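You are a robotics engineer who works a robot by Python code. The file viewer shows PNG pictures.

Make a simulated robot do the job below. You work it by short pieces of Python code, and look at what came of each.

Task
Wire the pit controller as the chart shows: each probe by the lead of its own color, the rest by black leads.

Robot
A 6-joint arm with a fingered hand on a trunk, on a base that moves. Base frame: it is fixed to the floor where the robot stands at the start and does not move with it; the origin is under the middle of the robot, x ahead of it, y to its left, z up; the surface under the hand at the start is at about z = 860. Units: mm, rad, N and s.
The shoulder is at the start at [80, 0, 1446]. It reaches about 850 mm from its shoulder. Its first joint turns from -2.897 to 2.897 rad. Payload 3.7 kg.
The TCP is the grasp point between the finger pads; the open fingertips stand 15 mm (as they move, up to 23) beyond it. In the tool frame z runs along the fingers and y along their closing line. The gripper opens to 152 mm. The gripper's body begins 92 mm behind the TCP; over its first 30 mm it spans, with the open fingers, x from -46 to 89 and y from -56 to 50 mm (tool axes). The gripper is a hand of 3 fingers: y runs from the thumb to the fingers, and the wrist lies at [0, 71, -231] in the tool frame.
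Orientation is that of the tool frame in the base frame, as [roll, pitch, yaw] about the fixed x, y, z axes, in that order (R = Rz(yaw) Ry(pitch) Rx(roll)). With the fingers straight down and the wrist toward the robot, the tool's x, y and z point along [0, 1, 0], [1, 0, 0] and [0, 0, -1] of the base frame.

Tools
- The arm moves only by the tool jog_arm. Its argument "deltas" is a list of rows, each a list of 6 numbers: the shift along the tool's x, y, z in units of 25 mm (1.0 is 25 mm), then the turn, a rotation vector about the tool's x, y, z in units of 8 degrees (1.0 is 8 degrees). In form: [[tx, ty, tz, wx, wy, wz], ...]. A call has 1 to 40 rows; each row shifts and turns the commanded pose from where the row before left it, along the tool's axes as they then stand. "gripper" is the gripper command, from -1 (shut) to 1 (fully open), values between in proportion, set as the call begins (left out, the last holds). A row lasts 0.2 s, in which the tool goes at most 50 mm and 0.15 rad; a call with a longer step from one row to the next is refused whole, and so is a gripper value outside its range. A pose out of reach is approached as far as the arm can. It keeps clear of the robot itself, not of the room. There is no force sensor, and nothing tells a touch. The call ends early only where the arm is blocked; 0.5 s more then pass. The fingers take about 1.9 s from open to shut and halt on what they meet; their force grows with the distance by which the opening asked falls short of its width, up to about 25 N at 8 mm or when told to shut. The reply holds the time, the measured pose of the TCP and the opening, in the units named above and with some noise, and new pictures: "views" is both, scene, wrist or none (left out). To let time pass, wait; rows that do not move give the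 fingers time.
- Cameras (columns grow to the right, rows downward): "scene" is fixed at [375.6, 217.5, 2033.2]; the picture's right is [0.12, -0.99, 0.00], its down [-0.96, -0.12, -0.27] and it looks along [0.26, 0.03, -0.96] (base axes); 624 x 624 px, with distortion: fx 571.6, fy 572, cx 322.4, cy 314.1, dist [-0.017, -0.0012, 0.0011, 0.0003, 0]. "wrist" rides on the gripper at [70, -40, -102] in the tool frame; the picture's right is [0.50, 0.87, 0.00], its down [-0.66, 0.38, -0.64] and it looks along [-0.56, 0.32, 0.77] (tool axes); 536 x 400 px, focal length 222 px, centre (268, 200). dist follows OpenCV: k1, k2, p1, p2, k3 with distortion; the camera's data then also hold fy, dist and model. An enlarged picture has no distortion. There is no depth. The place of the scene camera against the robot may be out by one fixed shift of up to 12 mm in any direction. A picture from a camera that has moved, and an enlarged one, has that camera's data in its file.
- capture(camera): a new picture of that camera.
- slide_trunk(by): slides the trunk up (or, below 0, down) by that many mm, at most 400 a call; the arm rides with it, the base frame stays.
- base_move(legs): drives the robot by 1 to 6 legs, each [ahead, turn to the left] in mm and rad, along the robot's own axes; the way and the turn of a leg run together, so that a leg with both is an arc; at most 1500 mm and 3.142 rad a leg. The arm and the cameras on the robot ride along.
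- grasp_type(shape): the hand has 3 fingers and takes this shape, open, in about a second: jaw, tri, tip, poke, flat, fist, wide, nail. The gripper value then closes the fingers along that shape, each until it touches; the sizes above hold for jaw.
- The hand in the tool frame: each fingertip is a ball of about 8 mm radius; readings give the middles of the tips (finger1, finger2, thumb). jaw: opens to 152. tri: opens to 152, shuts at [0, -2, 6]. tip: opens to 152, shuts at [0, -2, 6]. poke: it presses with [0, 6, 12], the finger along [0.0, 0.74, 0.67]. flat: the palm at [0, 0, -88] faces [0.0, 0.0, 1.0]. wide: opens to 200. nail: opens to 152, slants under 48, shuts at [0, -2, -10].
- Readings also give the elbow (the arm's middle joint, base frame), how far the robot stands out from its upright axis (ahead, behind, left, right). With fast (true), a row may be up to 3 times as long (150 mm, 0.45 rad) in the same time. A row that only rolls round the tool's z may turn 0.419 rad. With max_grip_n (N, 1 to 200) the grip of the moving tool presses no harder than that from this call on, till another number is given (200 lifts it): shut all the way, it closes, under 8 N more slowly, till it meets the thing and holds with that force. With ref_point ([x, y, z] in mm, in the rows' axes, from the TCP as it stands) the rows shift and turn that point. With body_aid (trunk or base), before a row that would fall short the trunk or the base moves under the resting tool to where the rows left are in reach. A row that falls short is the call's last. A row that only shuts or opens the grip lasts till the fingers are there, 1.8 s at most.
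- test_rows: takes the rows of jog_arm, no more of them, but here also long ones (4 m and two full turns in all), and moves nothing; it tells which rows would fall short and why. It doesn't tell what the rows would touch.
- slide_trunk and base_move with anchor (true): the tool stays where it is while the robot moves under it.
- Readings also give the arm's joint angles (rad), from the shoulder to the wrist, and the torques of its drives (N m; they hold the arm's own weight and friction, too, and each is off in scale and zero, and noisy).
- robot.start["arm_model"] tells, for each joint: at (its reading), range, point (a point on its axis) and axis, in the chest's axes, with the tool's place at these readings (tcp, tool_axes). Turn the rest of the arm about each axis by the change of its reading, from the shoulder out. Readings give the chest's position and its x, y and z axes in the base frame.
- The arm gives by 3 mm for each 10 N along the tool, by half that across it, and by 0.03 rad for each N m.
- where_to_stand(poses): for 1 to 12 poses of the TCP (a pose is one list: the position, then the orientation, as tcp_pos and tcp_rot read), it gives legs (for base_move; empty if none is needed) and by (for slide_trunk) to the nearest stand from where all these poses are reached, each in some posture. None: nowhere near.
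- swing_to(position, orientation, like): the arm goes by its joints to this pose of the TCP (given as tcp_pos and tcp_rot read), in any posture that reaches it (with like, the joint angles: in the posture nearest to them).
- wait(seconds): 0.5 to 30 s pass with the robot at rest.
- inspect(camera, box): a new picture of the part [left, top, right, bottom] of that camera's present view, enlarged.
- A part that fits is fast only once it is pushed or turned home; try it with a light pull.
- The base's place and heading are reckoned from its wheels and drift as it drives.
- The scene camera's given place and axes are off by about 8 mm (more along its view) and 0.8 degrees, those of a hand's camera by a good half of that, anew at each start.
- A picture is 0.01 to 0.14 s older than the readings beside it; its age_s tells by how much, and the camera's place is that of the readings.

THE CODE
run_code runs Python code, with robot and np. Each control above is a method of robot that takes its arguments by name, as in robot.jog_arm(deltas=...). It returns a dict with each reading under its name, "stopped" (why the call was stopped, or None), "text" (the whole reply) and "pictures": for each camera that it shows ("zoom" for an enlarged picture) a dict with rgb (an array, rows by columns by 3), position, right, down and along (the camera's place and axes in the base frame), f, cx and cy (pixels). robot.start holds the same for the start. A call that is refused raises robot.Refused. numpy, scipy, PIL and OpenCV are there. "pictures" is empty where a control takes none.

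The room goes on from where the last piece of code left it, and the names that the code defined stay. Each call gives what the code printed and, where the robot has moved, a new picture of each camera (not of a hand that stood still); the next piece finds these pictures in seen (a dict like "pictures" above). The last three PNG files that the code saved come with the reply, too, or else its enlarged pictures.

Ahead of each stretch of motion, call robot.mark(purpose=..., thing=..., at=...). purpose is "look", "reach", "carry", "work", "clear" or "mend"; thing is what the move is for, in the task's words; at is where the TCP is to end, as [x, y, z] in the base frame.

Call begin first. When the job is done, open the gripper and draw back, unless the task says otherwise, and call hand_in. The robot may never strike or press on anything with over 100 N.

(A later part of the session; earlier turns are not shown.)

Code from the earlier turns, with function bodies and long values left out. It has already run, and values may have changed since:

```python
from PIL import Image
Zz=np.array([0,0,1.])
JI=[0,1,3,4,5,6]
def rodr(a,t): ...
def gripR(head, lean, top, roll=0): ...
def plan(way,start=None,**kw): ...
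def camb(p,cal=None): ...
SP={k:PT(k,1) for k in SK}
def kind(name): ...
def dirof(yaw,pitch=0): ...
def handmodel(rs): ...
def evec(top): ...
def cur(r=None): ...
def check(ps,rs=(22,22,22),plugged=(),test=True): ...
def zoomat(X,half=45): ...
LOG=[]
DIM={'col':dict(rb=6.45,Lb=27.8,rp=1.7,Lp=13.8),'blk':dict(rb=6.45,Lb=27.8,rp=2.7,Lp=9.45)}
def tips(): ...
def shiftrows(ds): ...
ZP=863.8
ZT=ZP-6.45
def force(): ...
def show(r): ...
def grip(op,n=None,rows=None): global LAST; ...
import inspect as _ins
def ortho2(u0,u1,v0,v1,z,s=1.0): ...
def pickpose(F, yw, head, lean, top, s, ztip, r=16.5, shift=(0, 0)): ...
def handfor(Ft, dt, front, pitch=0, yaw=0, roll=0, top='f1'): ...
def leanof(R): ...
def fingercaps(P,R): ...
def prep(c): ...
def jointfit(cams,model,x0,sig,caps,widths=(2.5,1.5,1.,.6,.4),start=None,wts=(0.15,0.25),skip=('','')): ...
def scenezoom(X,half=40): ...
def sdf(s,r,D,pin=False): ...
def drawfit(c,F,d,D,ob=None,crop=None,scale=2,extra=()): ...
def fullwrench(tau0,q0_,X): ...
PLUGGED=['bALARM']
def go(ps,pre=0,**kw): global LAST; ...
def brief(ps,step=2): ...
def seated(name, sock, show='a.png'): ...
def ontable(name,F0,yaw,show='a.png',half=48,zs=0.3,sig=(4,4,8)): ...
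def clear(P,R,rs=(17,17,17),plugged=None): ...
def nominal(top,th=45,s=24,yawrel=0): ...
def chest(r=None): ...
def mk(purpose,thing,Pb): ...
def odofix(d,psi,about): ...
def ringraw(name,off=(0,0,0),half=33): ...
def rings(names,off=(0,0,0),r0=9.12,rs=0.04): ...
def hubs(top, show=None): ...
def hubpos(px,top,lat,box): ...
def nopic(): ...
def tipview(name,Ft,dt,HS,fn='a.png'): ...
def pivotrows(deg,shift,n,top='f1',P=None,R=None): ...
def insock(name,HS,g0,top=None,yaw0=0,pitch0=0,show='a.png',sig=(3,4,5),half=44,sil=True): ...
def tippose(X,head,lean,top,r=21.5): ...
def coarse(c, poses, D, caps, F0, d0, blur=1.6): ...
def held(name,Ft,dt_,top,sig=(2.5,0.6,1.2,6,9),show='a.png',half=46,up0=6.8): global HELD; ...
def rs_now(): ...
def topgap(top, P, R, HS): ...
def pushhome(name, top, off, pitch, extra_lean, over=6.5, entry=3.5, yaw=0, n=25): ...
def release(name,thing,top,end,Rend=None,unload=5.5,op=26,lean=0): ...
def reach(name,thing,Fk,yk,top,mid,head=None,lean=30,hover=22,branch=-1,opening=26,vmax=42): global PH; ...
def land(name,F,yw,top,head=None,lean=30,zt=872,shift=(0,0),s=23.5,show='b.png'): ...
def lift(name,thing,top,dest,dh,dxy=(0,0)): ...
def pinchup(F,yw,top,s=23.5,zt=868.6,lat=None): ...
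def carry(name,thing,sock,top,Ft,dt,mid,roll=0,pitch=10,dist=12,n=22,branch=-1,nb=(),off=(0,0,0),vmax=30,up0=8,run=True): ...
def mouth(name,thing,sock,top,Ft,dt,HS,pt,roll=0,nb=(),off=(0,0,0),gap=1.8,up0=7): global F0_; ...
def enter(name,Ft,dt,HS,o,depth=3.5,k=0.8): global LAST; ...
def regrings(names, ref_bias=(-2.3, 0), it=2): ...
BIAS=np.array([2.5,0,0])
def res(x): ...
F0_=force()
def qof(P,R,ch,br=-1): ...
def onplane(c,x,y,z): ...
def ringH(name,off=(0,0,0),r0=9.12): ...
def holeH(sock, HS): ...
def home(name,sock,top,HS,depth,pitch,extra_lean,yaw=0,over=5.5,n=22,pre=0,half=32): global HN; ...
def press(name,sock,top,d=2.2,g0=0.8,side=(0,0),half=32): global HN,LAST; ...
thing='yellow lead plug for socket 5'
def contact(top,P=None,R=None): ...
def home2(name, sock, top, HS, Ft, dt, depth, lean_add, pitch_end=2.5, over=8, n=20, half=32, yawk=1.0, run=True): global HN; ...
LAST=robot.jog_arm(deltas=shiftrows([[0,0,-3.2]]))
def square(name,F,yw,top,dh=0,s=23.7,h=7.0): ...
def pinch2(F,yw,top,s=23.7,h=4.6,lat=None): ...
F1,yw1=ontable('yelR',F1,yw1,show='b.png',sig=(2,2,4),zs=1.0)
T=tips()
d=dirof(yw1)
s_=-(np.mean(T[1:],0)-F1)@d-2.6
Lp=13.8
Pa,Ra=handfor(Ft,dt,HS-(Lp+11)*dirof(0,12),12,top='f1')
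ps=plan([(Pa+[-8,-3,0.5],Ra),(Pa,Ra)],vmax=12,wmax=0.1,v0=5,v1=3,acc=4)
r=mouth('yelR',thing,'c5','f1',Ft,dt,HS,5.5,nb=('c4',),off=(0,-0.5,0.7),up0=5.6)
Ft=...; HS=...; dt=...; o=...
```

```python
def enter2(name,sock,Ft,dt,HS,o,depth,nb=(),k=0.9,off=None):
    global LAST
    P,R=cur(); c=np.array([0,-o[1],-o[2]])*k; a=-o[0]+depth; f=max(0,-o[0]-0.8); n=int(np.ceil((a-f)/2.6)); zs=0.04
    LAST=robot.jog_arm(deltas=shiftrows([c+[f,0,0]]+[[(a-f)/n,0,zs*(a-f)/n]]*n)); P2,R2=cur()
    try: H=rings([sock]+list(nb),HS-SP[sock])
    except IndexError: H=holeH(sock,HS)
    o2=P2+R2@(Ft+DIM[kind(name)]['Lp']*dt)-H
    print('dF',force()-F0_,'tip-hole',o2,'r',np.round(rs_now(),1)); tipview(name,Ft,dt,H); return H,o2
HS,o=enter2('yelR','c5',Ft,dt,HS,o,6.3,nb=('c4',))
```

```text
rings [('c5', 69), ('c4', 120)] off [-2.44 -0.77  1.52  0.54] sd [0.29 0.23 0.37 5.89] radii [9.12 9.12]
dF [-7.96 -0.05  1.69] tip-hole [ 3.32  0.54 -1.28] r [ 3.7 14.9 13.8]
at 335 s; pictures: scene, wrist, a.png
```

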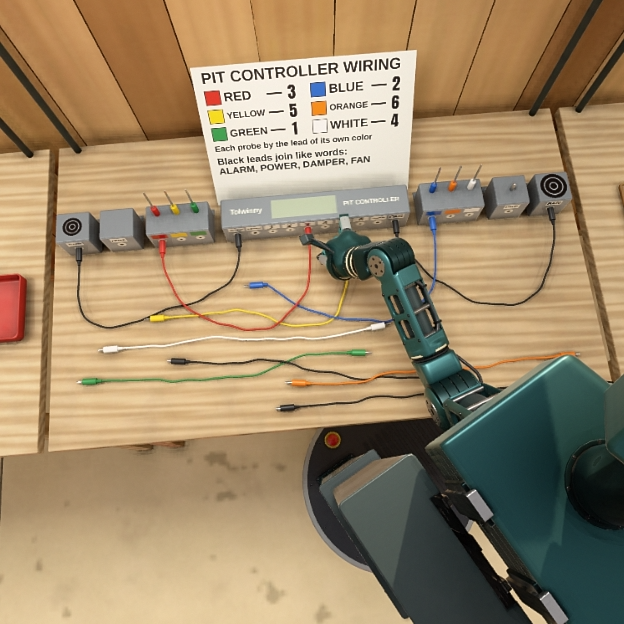

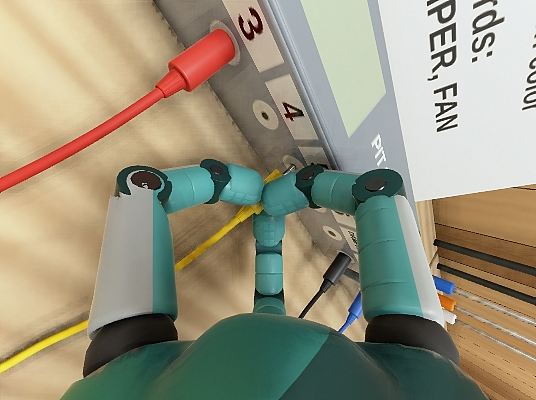

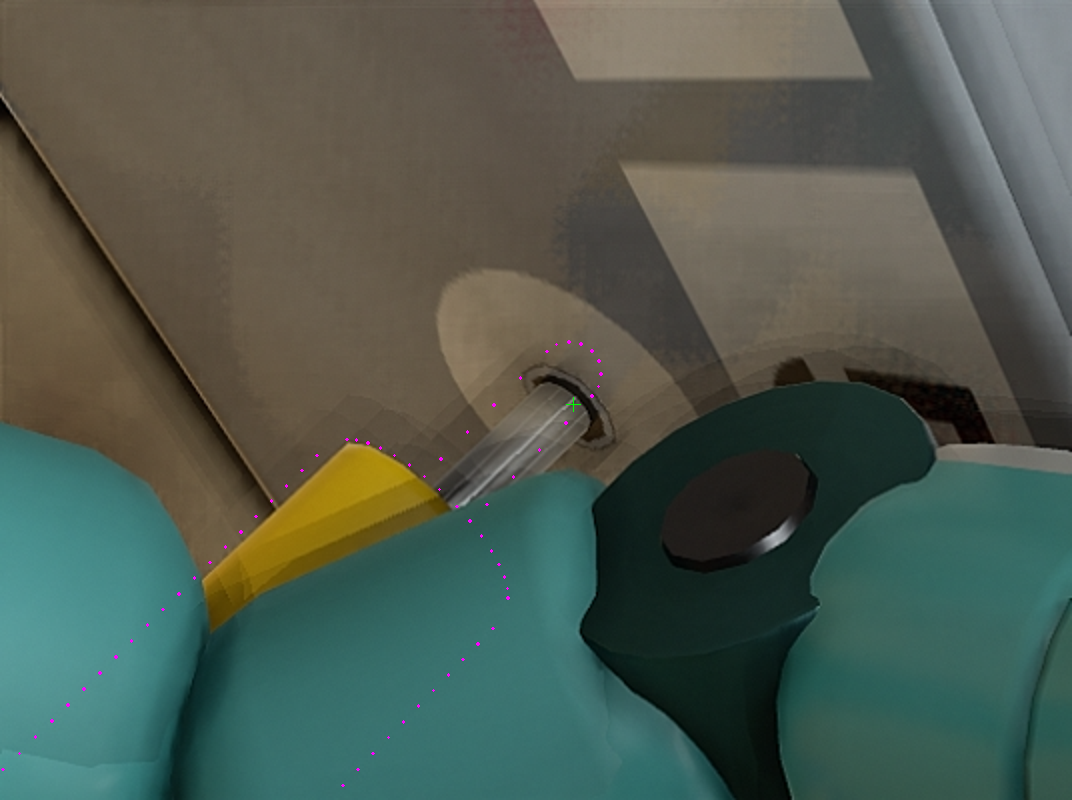

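```python
def nudge(name,sock,top,ds,g0,p0=3,nb=(),n=None,half=36):
    global LAST,HN
    kw={} if n is None else dict(max_grip_n=n)
    LAST=robot.jog_arm(deltas=shiftrows(ds),**kw); show(LAST); print('dF',force()-F0_)
    try: HN=rings([sock]+list(nb),HN-SP[sock]) if nb else holeH(sock,HN-[1.5,0,0])
    except IndexError: HN=holeH(sock,HN-[1.5,0,0])
    return gapfit(name,HN,top,g0,p0,half=half)
def gapfit(name,H,top,g0,p0=3,half=36,show='a.png'):
    # try several depths, keep the best-scoring fit
    P,R=cur(); caps=fingercaps(P,R); c=prep(camb(zoomat(H-[g0/2+14,0,0],half)))
    def m(x,i=0):
        d=dirof(x[1],x[2]); return H+[0,x[3],x[4]]-x[0]*d,d,DIM[kind(name)]
    sg=np.array([4,4,6,0.4,0.4]); best=None
    for g in np.arange(max(0,g0-6),g0+4,1.5):
      for dp in (-3,0,3,6):
        x0=np.array([g,0,p0,0,0.]); x,i2=jointfit([c],m,x0,sg,[caps[0],caps[2]],widths=(1.5,1.,.6,.4),start=x0+[0,0,dp,0,0],skip=('t',''))
        if x[0]>-1 and (best is None or i2['score']>best[1]['score']): best=(x,i2)
    x,i2=best; F,d,D=m(x); up=np.cross(d,np.cross(Zz,d))
    print(name,'gap',round(x[0],1),'yaw',round(x[1],1),'pitch',round(x[2],1),i2['inl'][0],i2['n'],'tips',[np.round([(t-F)@d,(t-F)@np.cross(Zz,d),(t-F)@up],1).tolist() for t in tips()],'top gap',topgap(top,P,R,H),'lean',leanof(R))
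    if show: drawfit(c,F,d,D,crop=(800,720)).save(show)
    global GF; GF=(R.T@(F-P),R.T@d); return x
HN=HS
x=gapfit('yelR',HN,'f1',10.4,6,show=None)
x=nudge('yelR','c5','f1',[[0,-0.2,1.6],[0.6,-0.2,1.4]],9,3,nb=('c4',))
```

```text
yelR gap 11.0 yaw -0.3 pitch 7.5 44 [45] tips [[-18.4, 1.4, 16.1], [-24.3, -11.4, 4.4], [-24.1, 13.2, 6.7]] top gap 5.2 lean 43.7
t 335.9 P [888.22  39.63 898.17] open 8.0 r [4.5, 15.0, 13.8] tz [-14.5, -10.1, -10.3] F [-5.1 -0.4 -1. ] stopped None
dF [-7.97 -0.77  1.12]
rings [('c5', 71), ('c4', 120)] off [-1.6   0.42 -0.11  0.71] sd [0.28 0.23 0.37 5.87] radii [9.13 9.12]
yelR gap 9.8 yaw 0.4 pitch 4.1 45 [45] tips [[-18.9, 0.8, 16.8], [-25.4, -11.6, 5.8], [-24.7, 13.6, 6.7]] top gap 4.1 lean 43.5
at 336 s; pictures: scene, wrist, a.png
```

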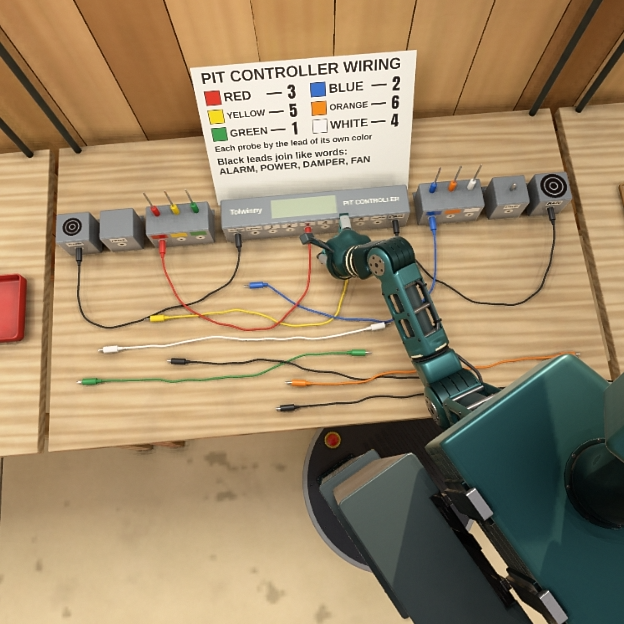

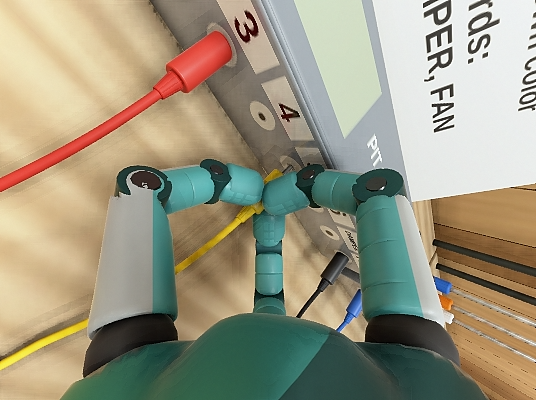

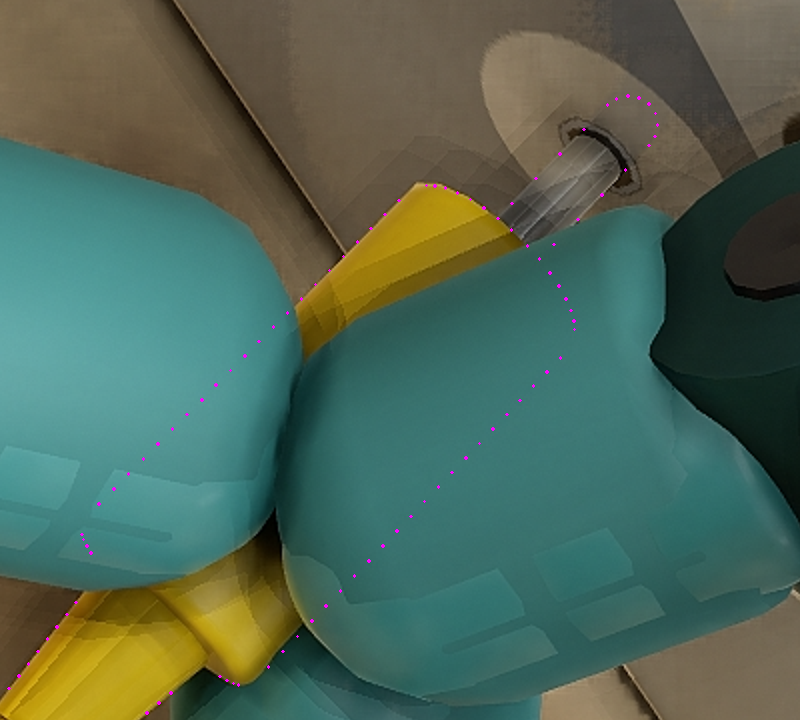

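```python
P,R=cur(); c=camb(zoomat(HN+[-8,0,22],42)); im=Image.fromarray(c['rgb']).resize((1072,800),Image.BICUBIC); im.save('a.png')
cs=scenezoom(SP['c5']+[-10,0,25],34); Image.fromarray(cs['rgb']).resize((936,936),Image.BICUBIC).save('b.png')
print(fullwrench() if callable(fullwrench) else None); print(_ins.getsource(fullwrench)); print(LAST['fingertips'])
```

```text
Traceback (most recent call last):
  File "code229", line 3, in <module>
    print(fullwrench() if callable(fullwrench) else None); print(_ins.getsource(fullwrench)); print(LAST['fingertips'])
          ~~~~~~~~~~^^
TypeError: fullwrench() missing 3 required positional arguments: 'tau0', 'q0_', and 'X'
at 336 s; pictures: a.png, b.png
```

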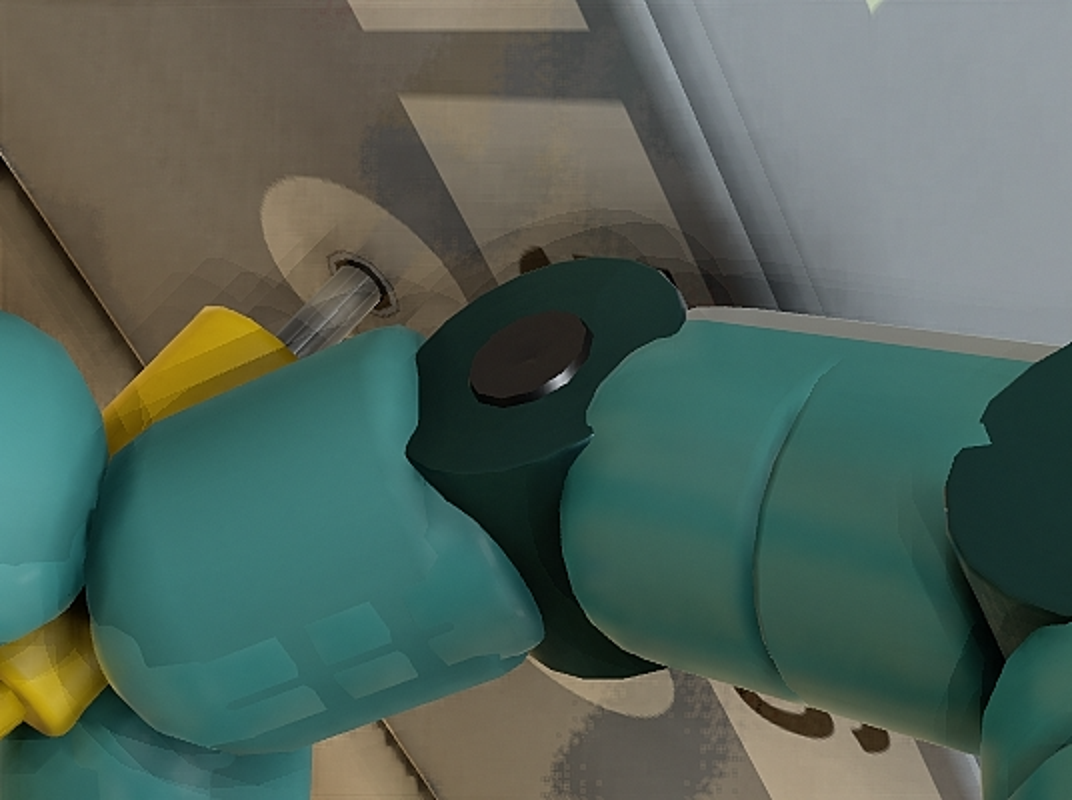

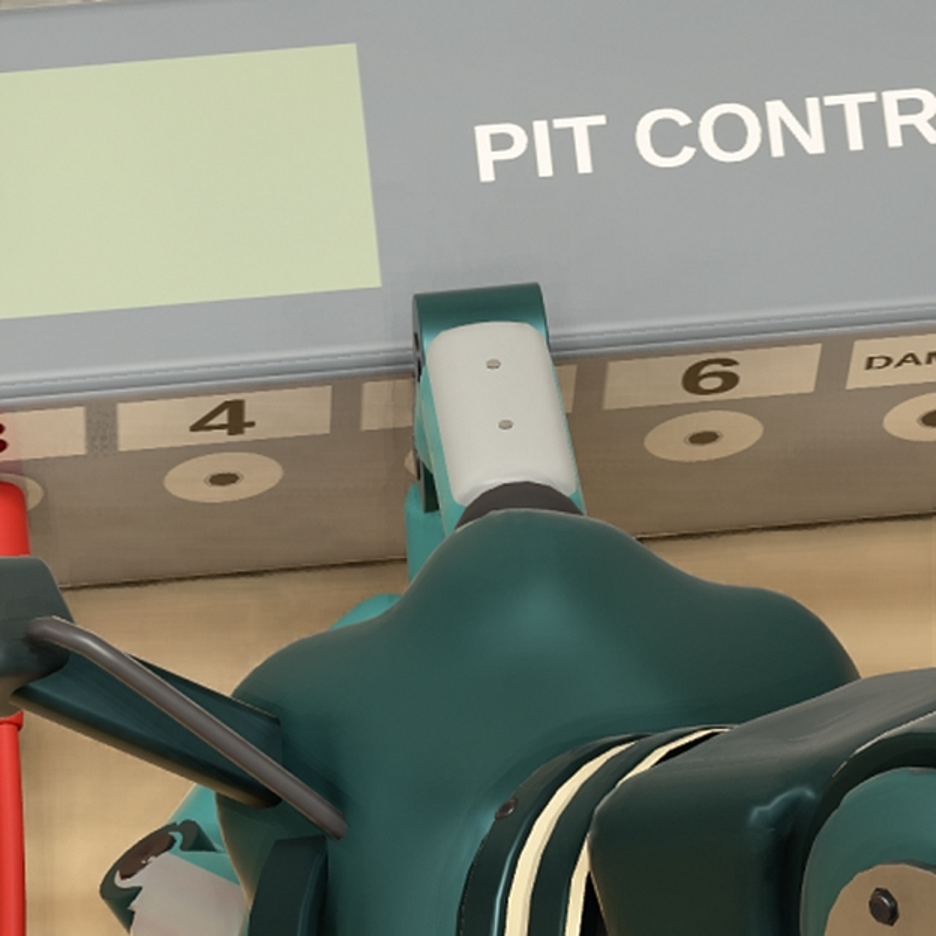

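```python
L=LOG[-1]; print(fullwrench(L['tau'],L['q'],HN))
print(L['tau'],np.array(LAST['joint torques'])[JI])
P,R=cur(); t=np.array(LAST['fingertips'][0]); print('top tip rel hole',P+R@t-HN)
```

```text
dtau [ 1.21  3.37  0.51 -0.29  0.76 -0.3 ]
  contact dz 0 f [-4.88 -0.12 -0.51] res [1.25]
  contact dz 20 f [-5.71 -0.35 -0.19] res [1.12]
  contact dz 40 f [-6.6  -0.62  0.07] res [0.97]
[-9.02 -0.22 -0.52  0.04 -1.   -0.32]
[-0.77  8.97  5.8   0.34  0.52 -0.21] [ 0.44 12.61  6.31  0.05  1.27 -0.51]
top tip rel hole [-29.88   0.88  14.78]
at 336 s; pictures: none, as the robot has not moved
```

```python
def lean_about(top,deg,sh,k=None):
    P,R=cur(); Cp=contact(top); ax=R@np.cross([0,0,1.],evec(top)); k=k or max(2,int(np.ceil(abs(deg)/3.5))); ps=[]
    for t in np.linspace(0,1,k+1):
        M=rodr(ax,np.radians(deg)*t); ps.append((Cp+M@(P-Cp)+t*np.array(sh,float),M@R))
    return ps
ps=lean_about('f1',9,[1.5,0,1.6])
if check(ps,rs_now()):
    go(ps); print('dF',force()-F0_); HN=rings(['c5','c4'],HN-SP['c5']); x=gapfit('yelR',HN,'f1',8,3)
```

```text
rows 3 clear {'table': (27.1, 'f23'), 'box': (2.2, 'f14'), 'probe': (165.2, 'f26'), 'chart': (88.5, 'f17'), 'plugs': (25.1, 'thumb5')} margin [1.43 1.28 0.86 2.41 0.63 1.83] max dq 0.06 nan 0 elbow min z 1035 qend [-1.43  0.13  1.71  0.42 -1.19  1.09]
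every row is in reach
t 337.0 P [890.43  38.41 900.94] open 8.1 r [5.7, 15.0, 13.8] tz [-12.8, -10.1, -10.3] F [-5.  -1.3  0.2] stopped None
  err [ 1.2  -1.22  0.88] mrad [-1.89  2.48  2.53] q [-1.43  0.13  1.71  0.42 -1.2   1.09]
dF [-7.84 -1.68  2.32]
rings [('c5', 64), ('c4', 120)] off [-1.01 -0.53 -0.52  0.6 ] sd [0.33 0.23 0.36 6.04] radii [9.14 9.12]
yelR gap 6.3 yaw 2.5 pitch 2.0 45 [46] tips [[-21.2, 3.1, 17.8], [-28.0, -10.4, 6.0], [-26.6, 14.9, 6.9]] top gap 5.8 lean 52.4
at 337 s; pictures: scene, wrist, a.png
```

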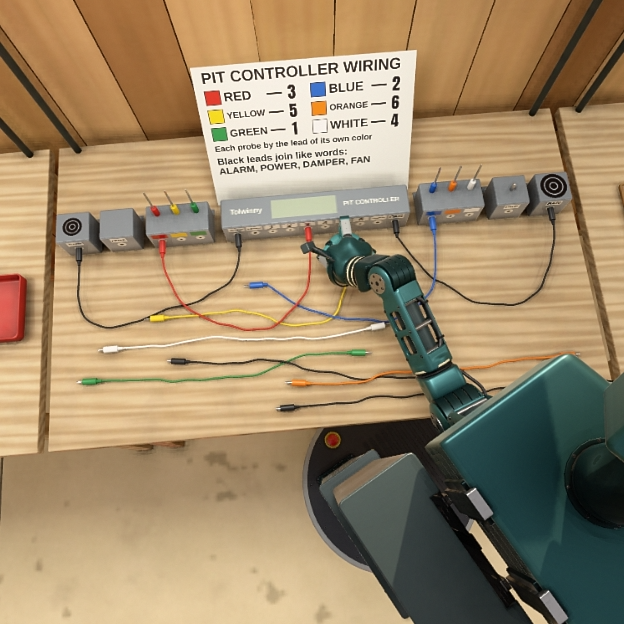

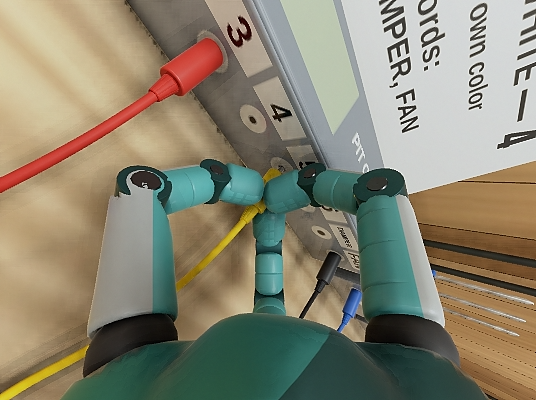

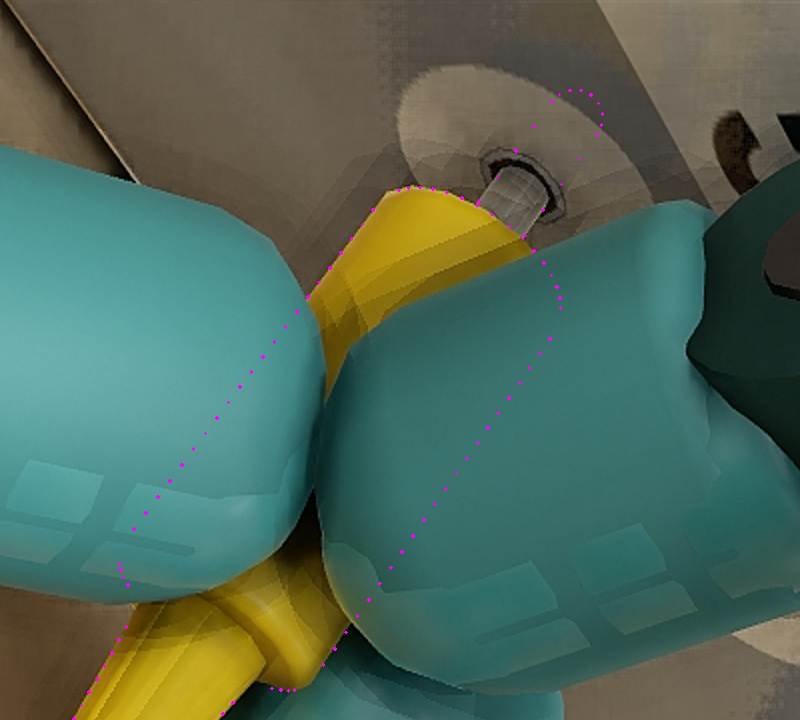

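```python
ps=lean_about('f1',6,[3.0,0.3,-0.6],2); Pe,Re=ps[-1]; ps+=[(Pe+[2.6*(i+1),0.2*i,0],Re) for i in range(3)]
if check(ps,rs_now()):
    go(ps,max_grip_n=22); print('dF',force()-F0_); HN=holeH('c5',HN-[0.5,0,0]); x=gapfit('yelR',HN,'f1',2.5,2)
```

```text
rows 5 clear {'table': (25.3, 'f23'), 'box': (-2.3, 'f13'), 'probe': (157.5, 'f27'), 'chart': (87.8, 'f13'), 'plugs': (18.6, 'thumb6')} margin [1.42 1.24 0.86 2.44 0.81 1.92] max dq 0.07 nan 0 elbow min z 1032 qend [-1.43  0.11  1.67  0.42 -1.05  1.01]
every row is in reach
t 338.5 P [898.91  39.75 903.01] open 8.0 r [7.4, 14.7, 12.4] tz [-10.5, -9.6, -10.7] F [-9.9 -0.3  1.2] stopped None
  err [-1.78  0.72  2.67] mrad [ 2.7  -7.49  0.92] q [-1.44  0.1   1.68  0.41 -1.05  1.02]
dF [-12.8   -0.67   3.3 ]
ring inl 49 r 9.03 moved [ 2.43 -0.23  1.02]
yelR gap -0.5 yaw 2.6 pitch 1.5 40 [45] tips [[-19.6, 4.4, 17.6], [-27.0, -9.2, 5.1], [-26.8, 14.6, 6.3]] top gap 0.2 lean 58.9
at 339 s; pictures: scene, wrist, a.png
```

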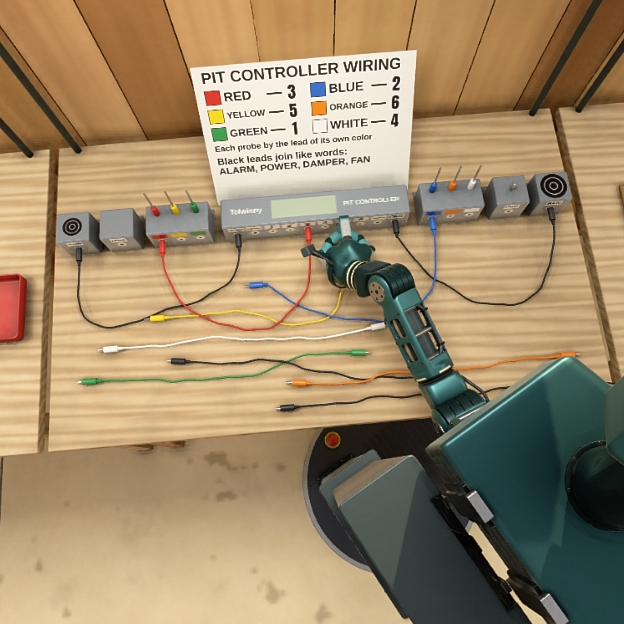

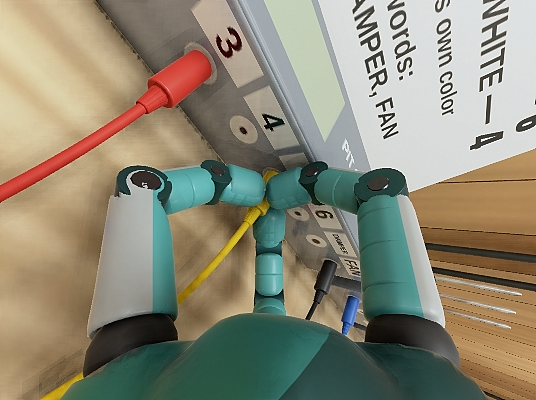

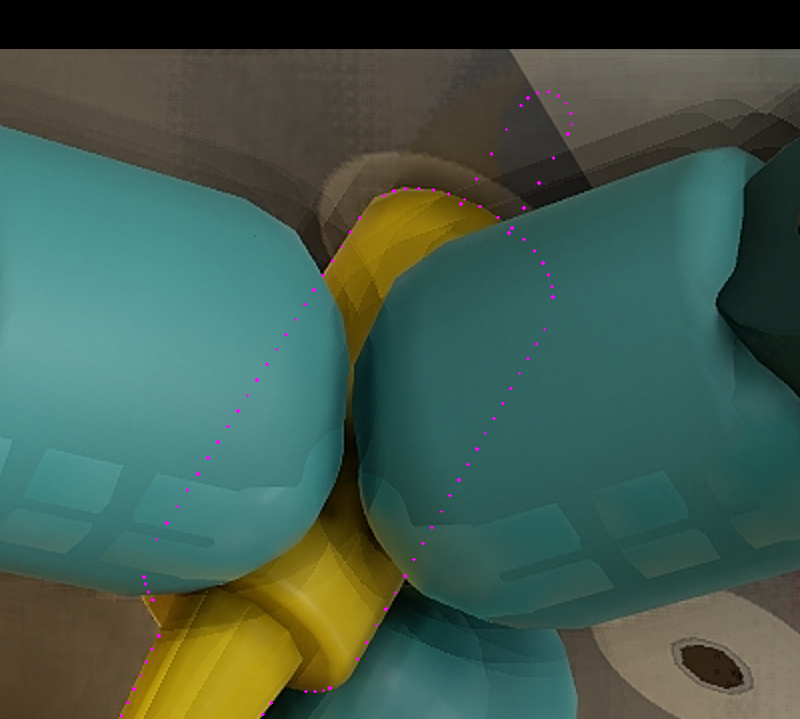

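```python
release('yelR',thing,'f1',[-56,-8,38],gripR(-4,54,'f1'),unload=7.5,lean=4)
PLUGGED.append('c5'); seated('yelR','c5')
im=ortho2(500,960,-480,420,ZT+3,1.7); im.save('b.png')
```

```text
rows 7 clear {'table': (24.0, 'thumb3'), 'box': (-5.3, 'f12'), 'probe': (157.4, 'f25'), 'chart': (81.8, 'f13'), 'plugs': (17.0, 'thumb5')} margin [1.35 1.13 0.58 2.45 0.74 1.7 ] max dq 0.12 nan 0 elbow min z 1027 qend [-1.52  0.01  1.99  0.28 -1.27  1.3 ]
every row is in reach
t 341.0 P [847.33  31.04 940.08] open 25.4 r [19.7, 21.2, 20.6] tz [-10.1, -9.2, -9.3] F [ 2.4  0.3 -1.7] stopped None
  err [ 4.11 -0.79 -1.07] mrad [ 2.42  3.83 -5.72] q [-1.51  0.02  1.98  0.29 -1.27  1.3 ]
at 341 s; pictures: scene, wrist, a.png, b.png
```

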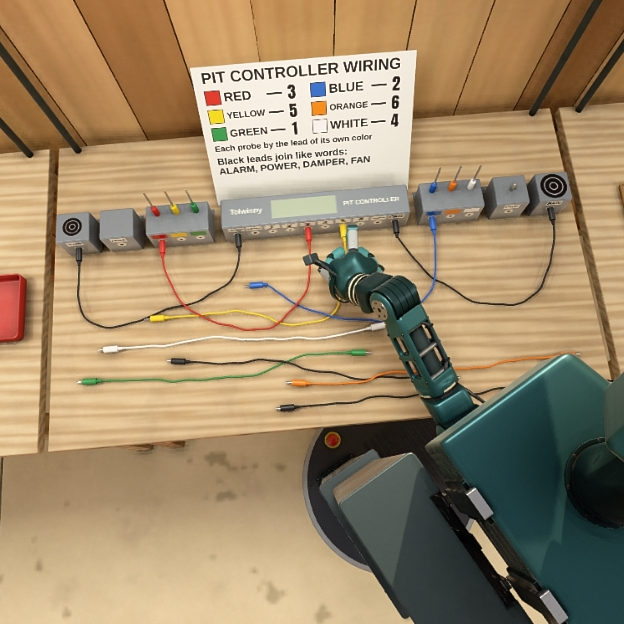

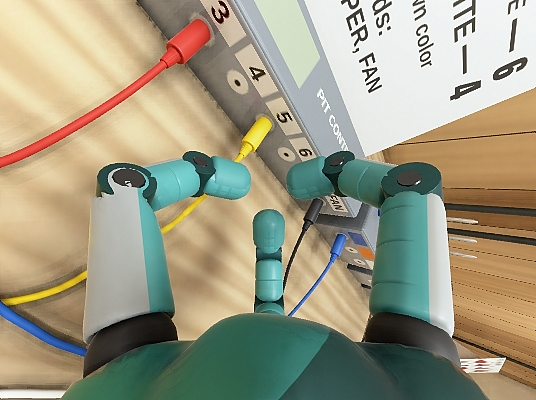

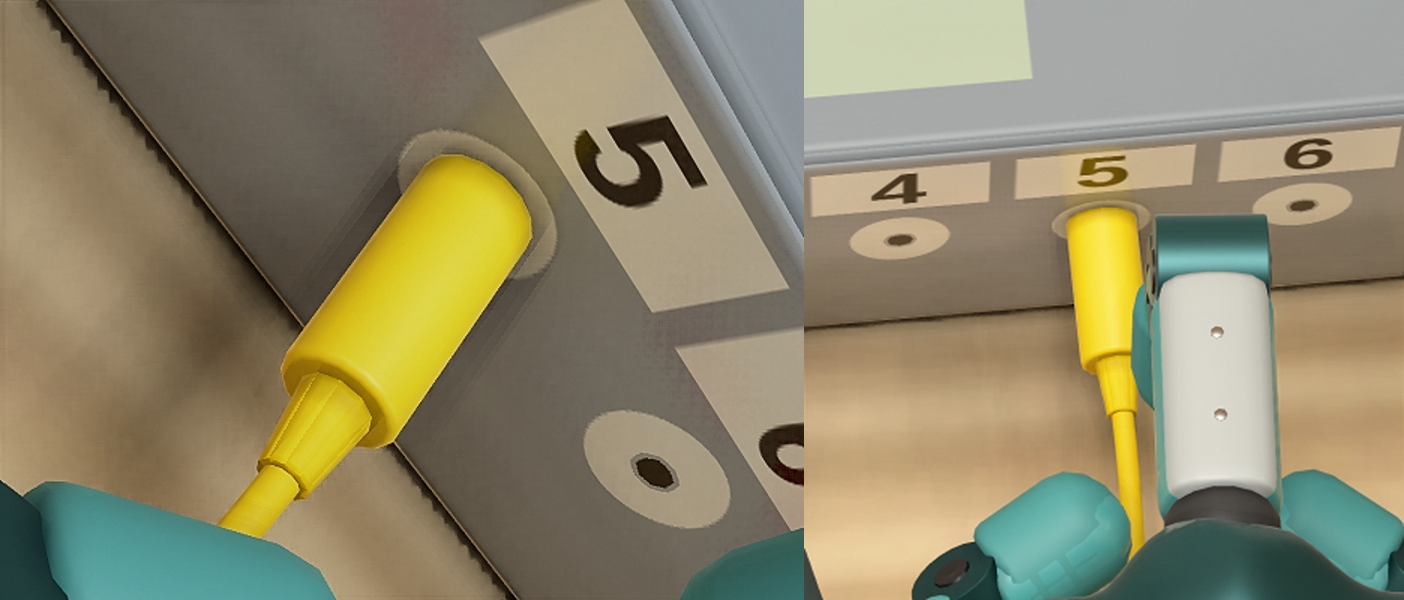

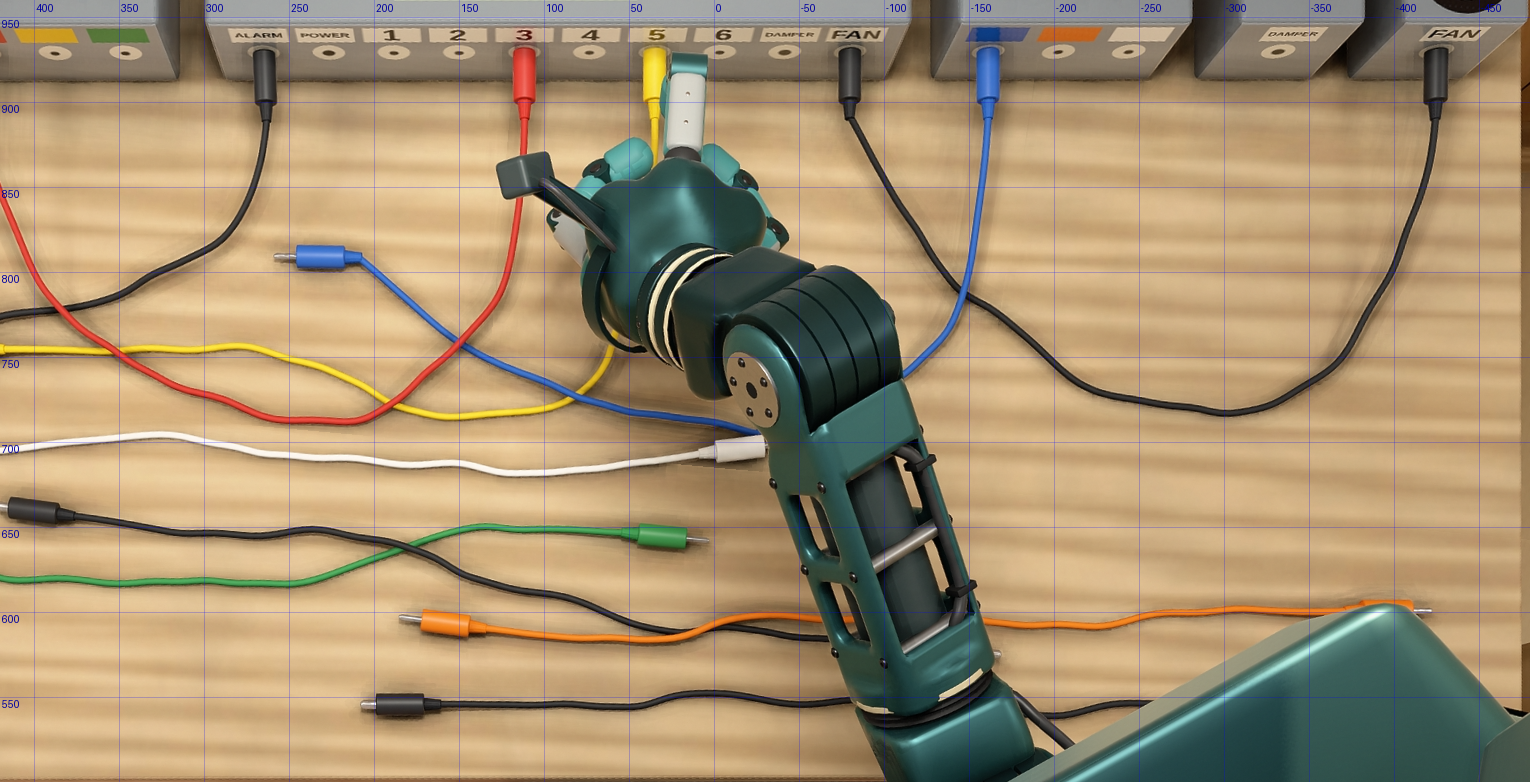

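```python
def plugclear(P,R,rs,F,yaw):
    S,L=handmodel(rs); X=P+BIAS+S[:,:3]@R.T; d=dirof(yaw); a=(X-F)@d; rad=np.linalg.norm(X-F-a[:,None]*d,axis=1); v=sdf(a,rad,DIM['blk'])-S[:,3]; return round(float(v.min()),1),L[v.argmin()]
Fo=np.array([599,-408,ZP]); Ph,Rh=pickpose(Fo-BIAS,-90,-90,30,'f1',23.7,868.4); print('k4R',plugclear(Ph,Rh,(21,21,21),np.array([544,-384,ZP]),-90))
C0,Rc=chest(); ch=(C0,Rc)
for roll in (15,20,25,30):
  for th,s in ((44,25),(58,27)):
    Ft_,dt_=nominal('f1',th,s); gap=9 if th==44 else 0
    Pa,Ra=handfor(Ft_,dt_,SP['bor']-BIAS-[gap,0,0],3,roll=roll,top='f1'); q=qof(Pa,Ra,ch)
    print(roll,th,clear(Pa,Ra,(8,14,14)),clear(Pa,Ra,(19,19,19))['plugs'],np.round(q,2))
```

```text
k4R (-0.3, 'f24')
15 44 {'table': (21.0, 'f23'), 'box': (1.7, 'f14'), 'probe': (42.6, 'f13'), 'chart': (117.7, 'f13'), 'plugs': (2.4, 'thumb3')} (0.7, 'thumb3') [-0.63  0.21  1.56  0.95 -1.7   0.57]
15 58 {'table': (14.8, 'f27'), 'box': (2.6, 'f13'), 'probe': (43.6, 'f13'), 'chart': (119.0, 'f13'), 'plugs': (-1.8, 'thumb4')} (-6.2, 'thumb3') [-0.61  0.1   1.56  1.05 -1.48  0.33]
20 44 {'table': (18.4, 'f23'), 'box': (1.5, 'f14'), 'probe': (43.1, 'f13'), 'chart': (119.4, 'f13'), 'plugs': (4.3, 'thumb3')} (2.6, 'thumb3') [-0.59  0.23  1.5   1.04 -1.71  0.54]
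20 58 {'table': (10.5, 'f27'), 'box': (2.5, 'f13'), 'probe': (44.1, 'f13'), 'chart': (120.4, 'thumb0'), 'plugs': (0.2, 'thumb3')} (-3.7, 'thumb3') [-0.58  0.12  1.5   1.13 -1.5   0.32]
25 44 {'table': (14.9, 'f27'), 'box': (1.5, 'f14'), 'probe': (41.8, 'f17'), 'chart': (121.0, 'f13'), 'plugs': (6.5, 'thumb3')} (5.0, 'thumb3') [-0.56  0.25  1.42  1.11 -1.73  0.52]
25 58 {'table': (6.3, 'f27'), 'box': (2.5, 'f13'), 'probe': (44.8, 'f13'), 'chart': (120.8, 'thumb0'), 'plugs': (2.5, 'thumb3')} (-0.9, 'thumb3') [-0.55  0.14  1.44  1.21 -1.53  0.31]
30 44 {'table': (10.5, 'f27'), 'box': (1.4, 'f14'), 'probe': (40.9, 'f17'), 'chart': (122.6, 'f13'), 'plugs': (8.9, 'thumb3')} (7.5, 'thumb3') [-0.53  0.27  1.34  1.19 -1.75  0.5 ]
30 58 {'table': (2.2, 'f27'), 'box': (2.4, 'f13'), 'probe': (45.6, 'f13'), 'chart': (121.3, 'thumb0'), 'plugs': (4.7, 'thumb3')} (2.1, 'thumb3') [-0.53  0.17  1.37  1.28 -1.55  0.29]
at 341 s; pictures: none, as the robot has not moved
```

```python
thing='orange lead plug for the orange probe'
Fk=np.array([599,-408,ZP]); yk=-90
if reach('orR',thing,Fk+[-1,0,0],yk,'f1',[[790,-20,965],[690,-200,960]],hover=20):
    F,yw=ontable('orR',Fk-BIAS,yk)
```

```text
[(847, 31, 940, 54), (801, -7, 963, 51), (734, -110, 964, 42), (684, -211, 959, 37), (639, -302, 945, 34), (600, -383, 912, 30)]
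at pick {'table': (2.4, 'f23'), 'box': (224.3, 'cam'), 'probe': (295.3, 'cam'), 'chart': (397.2, 'cam'), 'plugs': (201.9, 'cam')} 
rows 17 clear {'table': (22.6, 'f23'), 'box': (53.8, 'f10'), 'probe': (179.5, 'f13'), 'chart': (129.9, 'f13'), 'plugs': (44.9, 'thumb0')} margin [1.35 0.79 0.02 2.46 0.4  1.3 ] max dq 0.13 nan 0 elbow min z 1026 qend [-0.12 -0.24  2.24  0.4  -1.53  1.6 ]
every row is in reach
t 344.9 P [ 594.62 -393.34  888.71] open 25.4 r [19.7, 21.2, 20.6] tz [-10.1, -9.2, -9.3] F [ 0.7 -2.9 -2.3] stopped None
  err [0.12 3.21 0.7 ] mrad [-0.13 -2.65 -3.39] q [-0.12 -0.24  2.24  0.4  -1.54  1.59]
orR sil [ 599.5  -405.02  -89.38  864.09] [214] [172] edge [ 599.17 -404.89  -89.92  864.05] 36 34
at 345 s; pictures: scene, wrist, a.png
```

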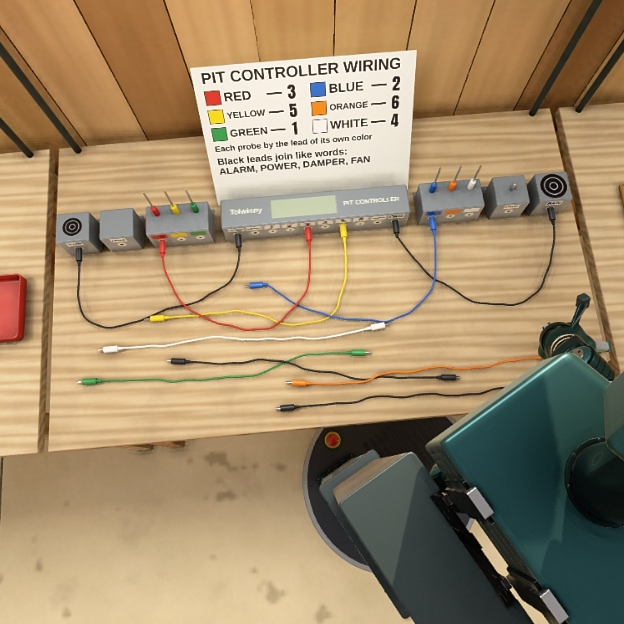

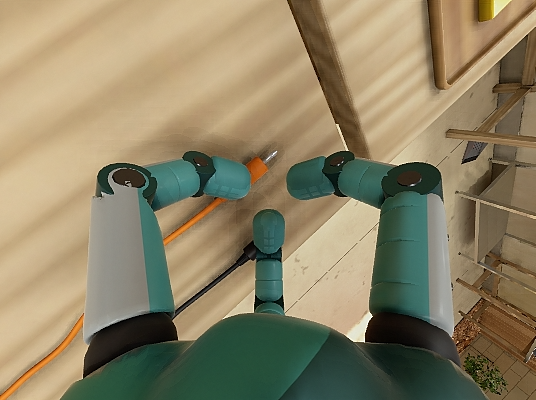

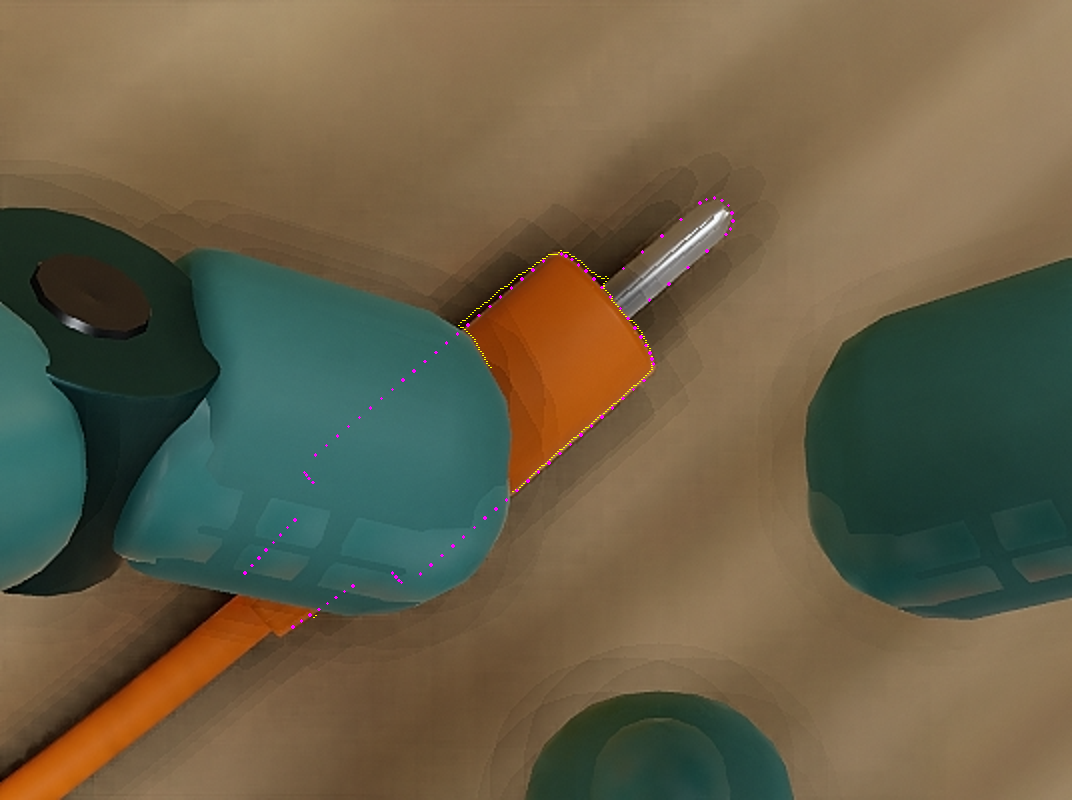

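```python
F1,yw1=land('orR',F,yw,'f1',zt=869.8,shift=(0.5,0),s=24.3)
```

```text
rows 4 clear {'table': (1.2, 'f23'), 'box': (220.0, 'cam'), 'probe': (289.8, 'cam'), 'chart': (391.5, 'cam'), 'plugs': (198.2, 'cam')} margin [2.71 0.89 0.32 2.47 0.48 1.39] max dq 0.03 nan 0 elbow min z 1030 qend [-0.15 -0.26  2.17  0.39 -1.44  1.59]
every row is in reach
t 346.2 P [ 599.04 -395.45  868.34] open 25.4 r [19.7, 21.2, 20.6] tz [-10.1, -9.2, -9.3] F [ 1.2 -1.7 -1.4] stopped None
  err [-0.61 -2.82  1.53] mrad [-0.63 -0.93  3.52] q [-0.13 -0.25  2.17  0.4  -1.46  1.57]
orR sil [ 599.47 -406.41  -87.35  865.7 ] [442] [265] edge [ 598.51 -406.51  -89.95  865.29] 58 56
tips [[1.0, 1.2, 887.0], [-24.1, -18.3, 871.4], [-24.9, 18.2, 871.1]]
at 346 s; pictures: scene, wrist, b.png
```

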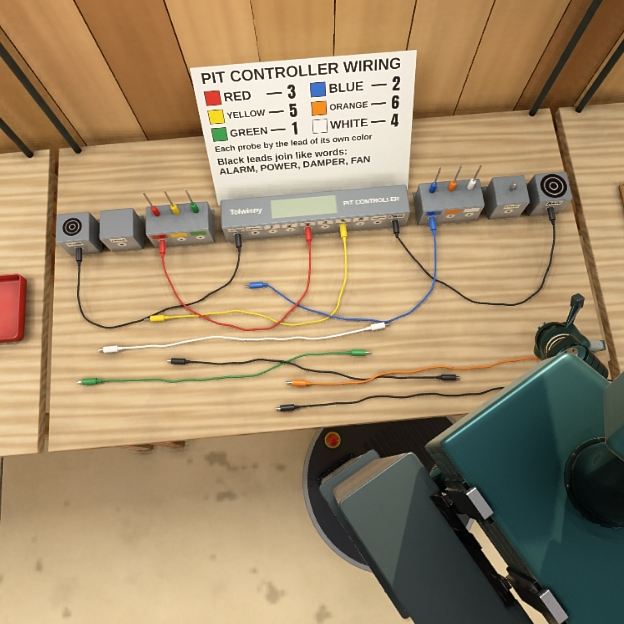

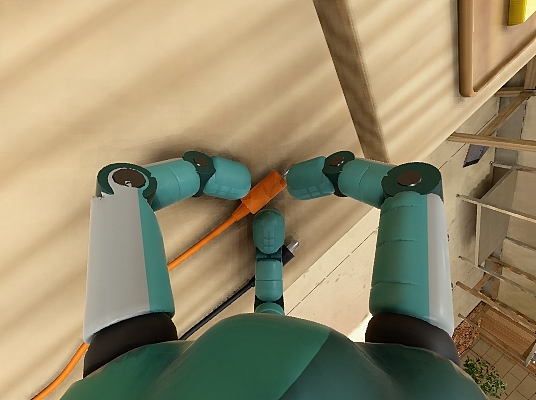

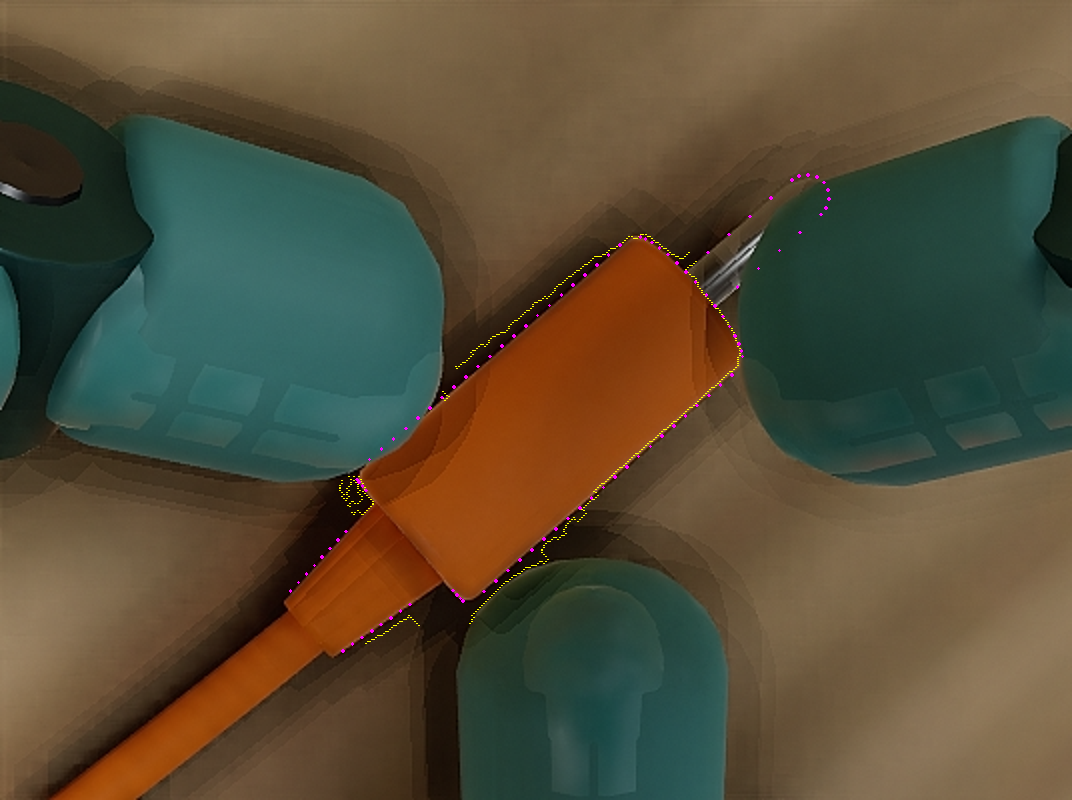

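```python
def pinch3(F,yw,top,s=24.2,sink=None,lat=None):
    P,R=cur(); idx=[i for i,nm in enumerate(('f1','f2','thumb')) if nm!=top]; pc=tips()[idx].mean(0); d=dirof(yw); l=np.cross(Zz,d)
    if sink is None: sink=pc[2]-(0.5*(F[2]+ZP)+3.2)
    sh=((F-pc)@d-2.6-s)*d+((F-pc)@l if lat is None else lat)*l; print('shift',sh,'sink',round(sink,1))
    grip(0,5,shiftrows([sh*0.8+[0,0,-sink*0.7],sh*0.2+[0,0,-sink*0.3],[0,0,0],[0,0,0]])); rt=rs_now()[('f1','f2','thumb').index(top)]
    print('tip z',tips()[:,2],'top r',round(rt,1)); return rt
rt=pinch3(F1,yw1,'f1')
if rt>8.8:
    r=lift('orR',thing,'f1',SP['bor']-[30,0,0],8,(14,6))
    if r: Ft,dt=r
```

```text
shift [ 0.08  2.3  -0.  ] sink 3.5
t 347.5 P [ 599.27 -392.2   865.64] open 13.4 r [11.3, 15.0, 13.3] tz [-11.3, -9.8, -9.3] F [-1.3  0.2  4. ] stopped None
tip z [881.07 870.17 870.49] top r 11.3
rows 5 clear {'table': (1.6, 'f23'), 'box': (219.0, 'cam'), 'probe': (272.0, 'cam'), 'chart': (371.1, 'cam'), 'plugs': (198.4, 'cam')} margin [2.69 0.9  0.3  2.43 0.43 1.39] max dq 0.05 nan 0 elbow min z 1029 qend [-0.17 -0.23  2.26  0.43 -1.58  1.51]
every row is in reach
t 349.0 P [ 613.38 -387.21  897.14] open 12.6 r [14.4, 15.0, 13.3] tz [-10.0, -9.8, -9.3] F [ 0.  -0.1  0.1] stopped None
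  err [ 0.1  -1.01 -1.49] mrad [-1.64  4.82 -1.16] q [-0.16 -0.24  2.26  0.42 -1.58  1.5 ]
orR coarse [ 2.89 -0.47  0.91  0.79  3.51] 63 edge [ 2.76  0.11  1.89 -0.6   0.28] inl 54 [59] | s 25.6 yaw -82.3 pitch -3.9 th_rel 35.7 yaw_rel -0.6
at 349 s; pictures: scene, wrist, a.png
```

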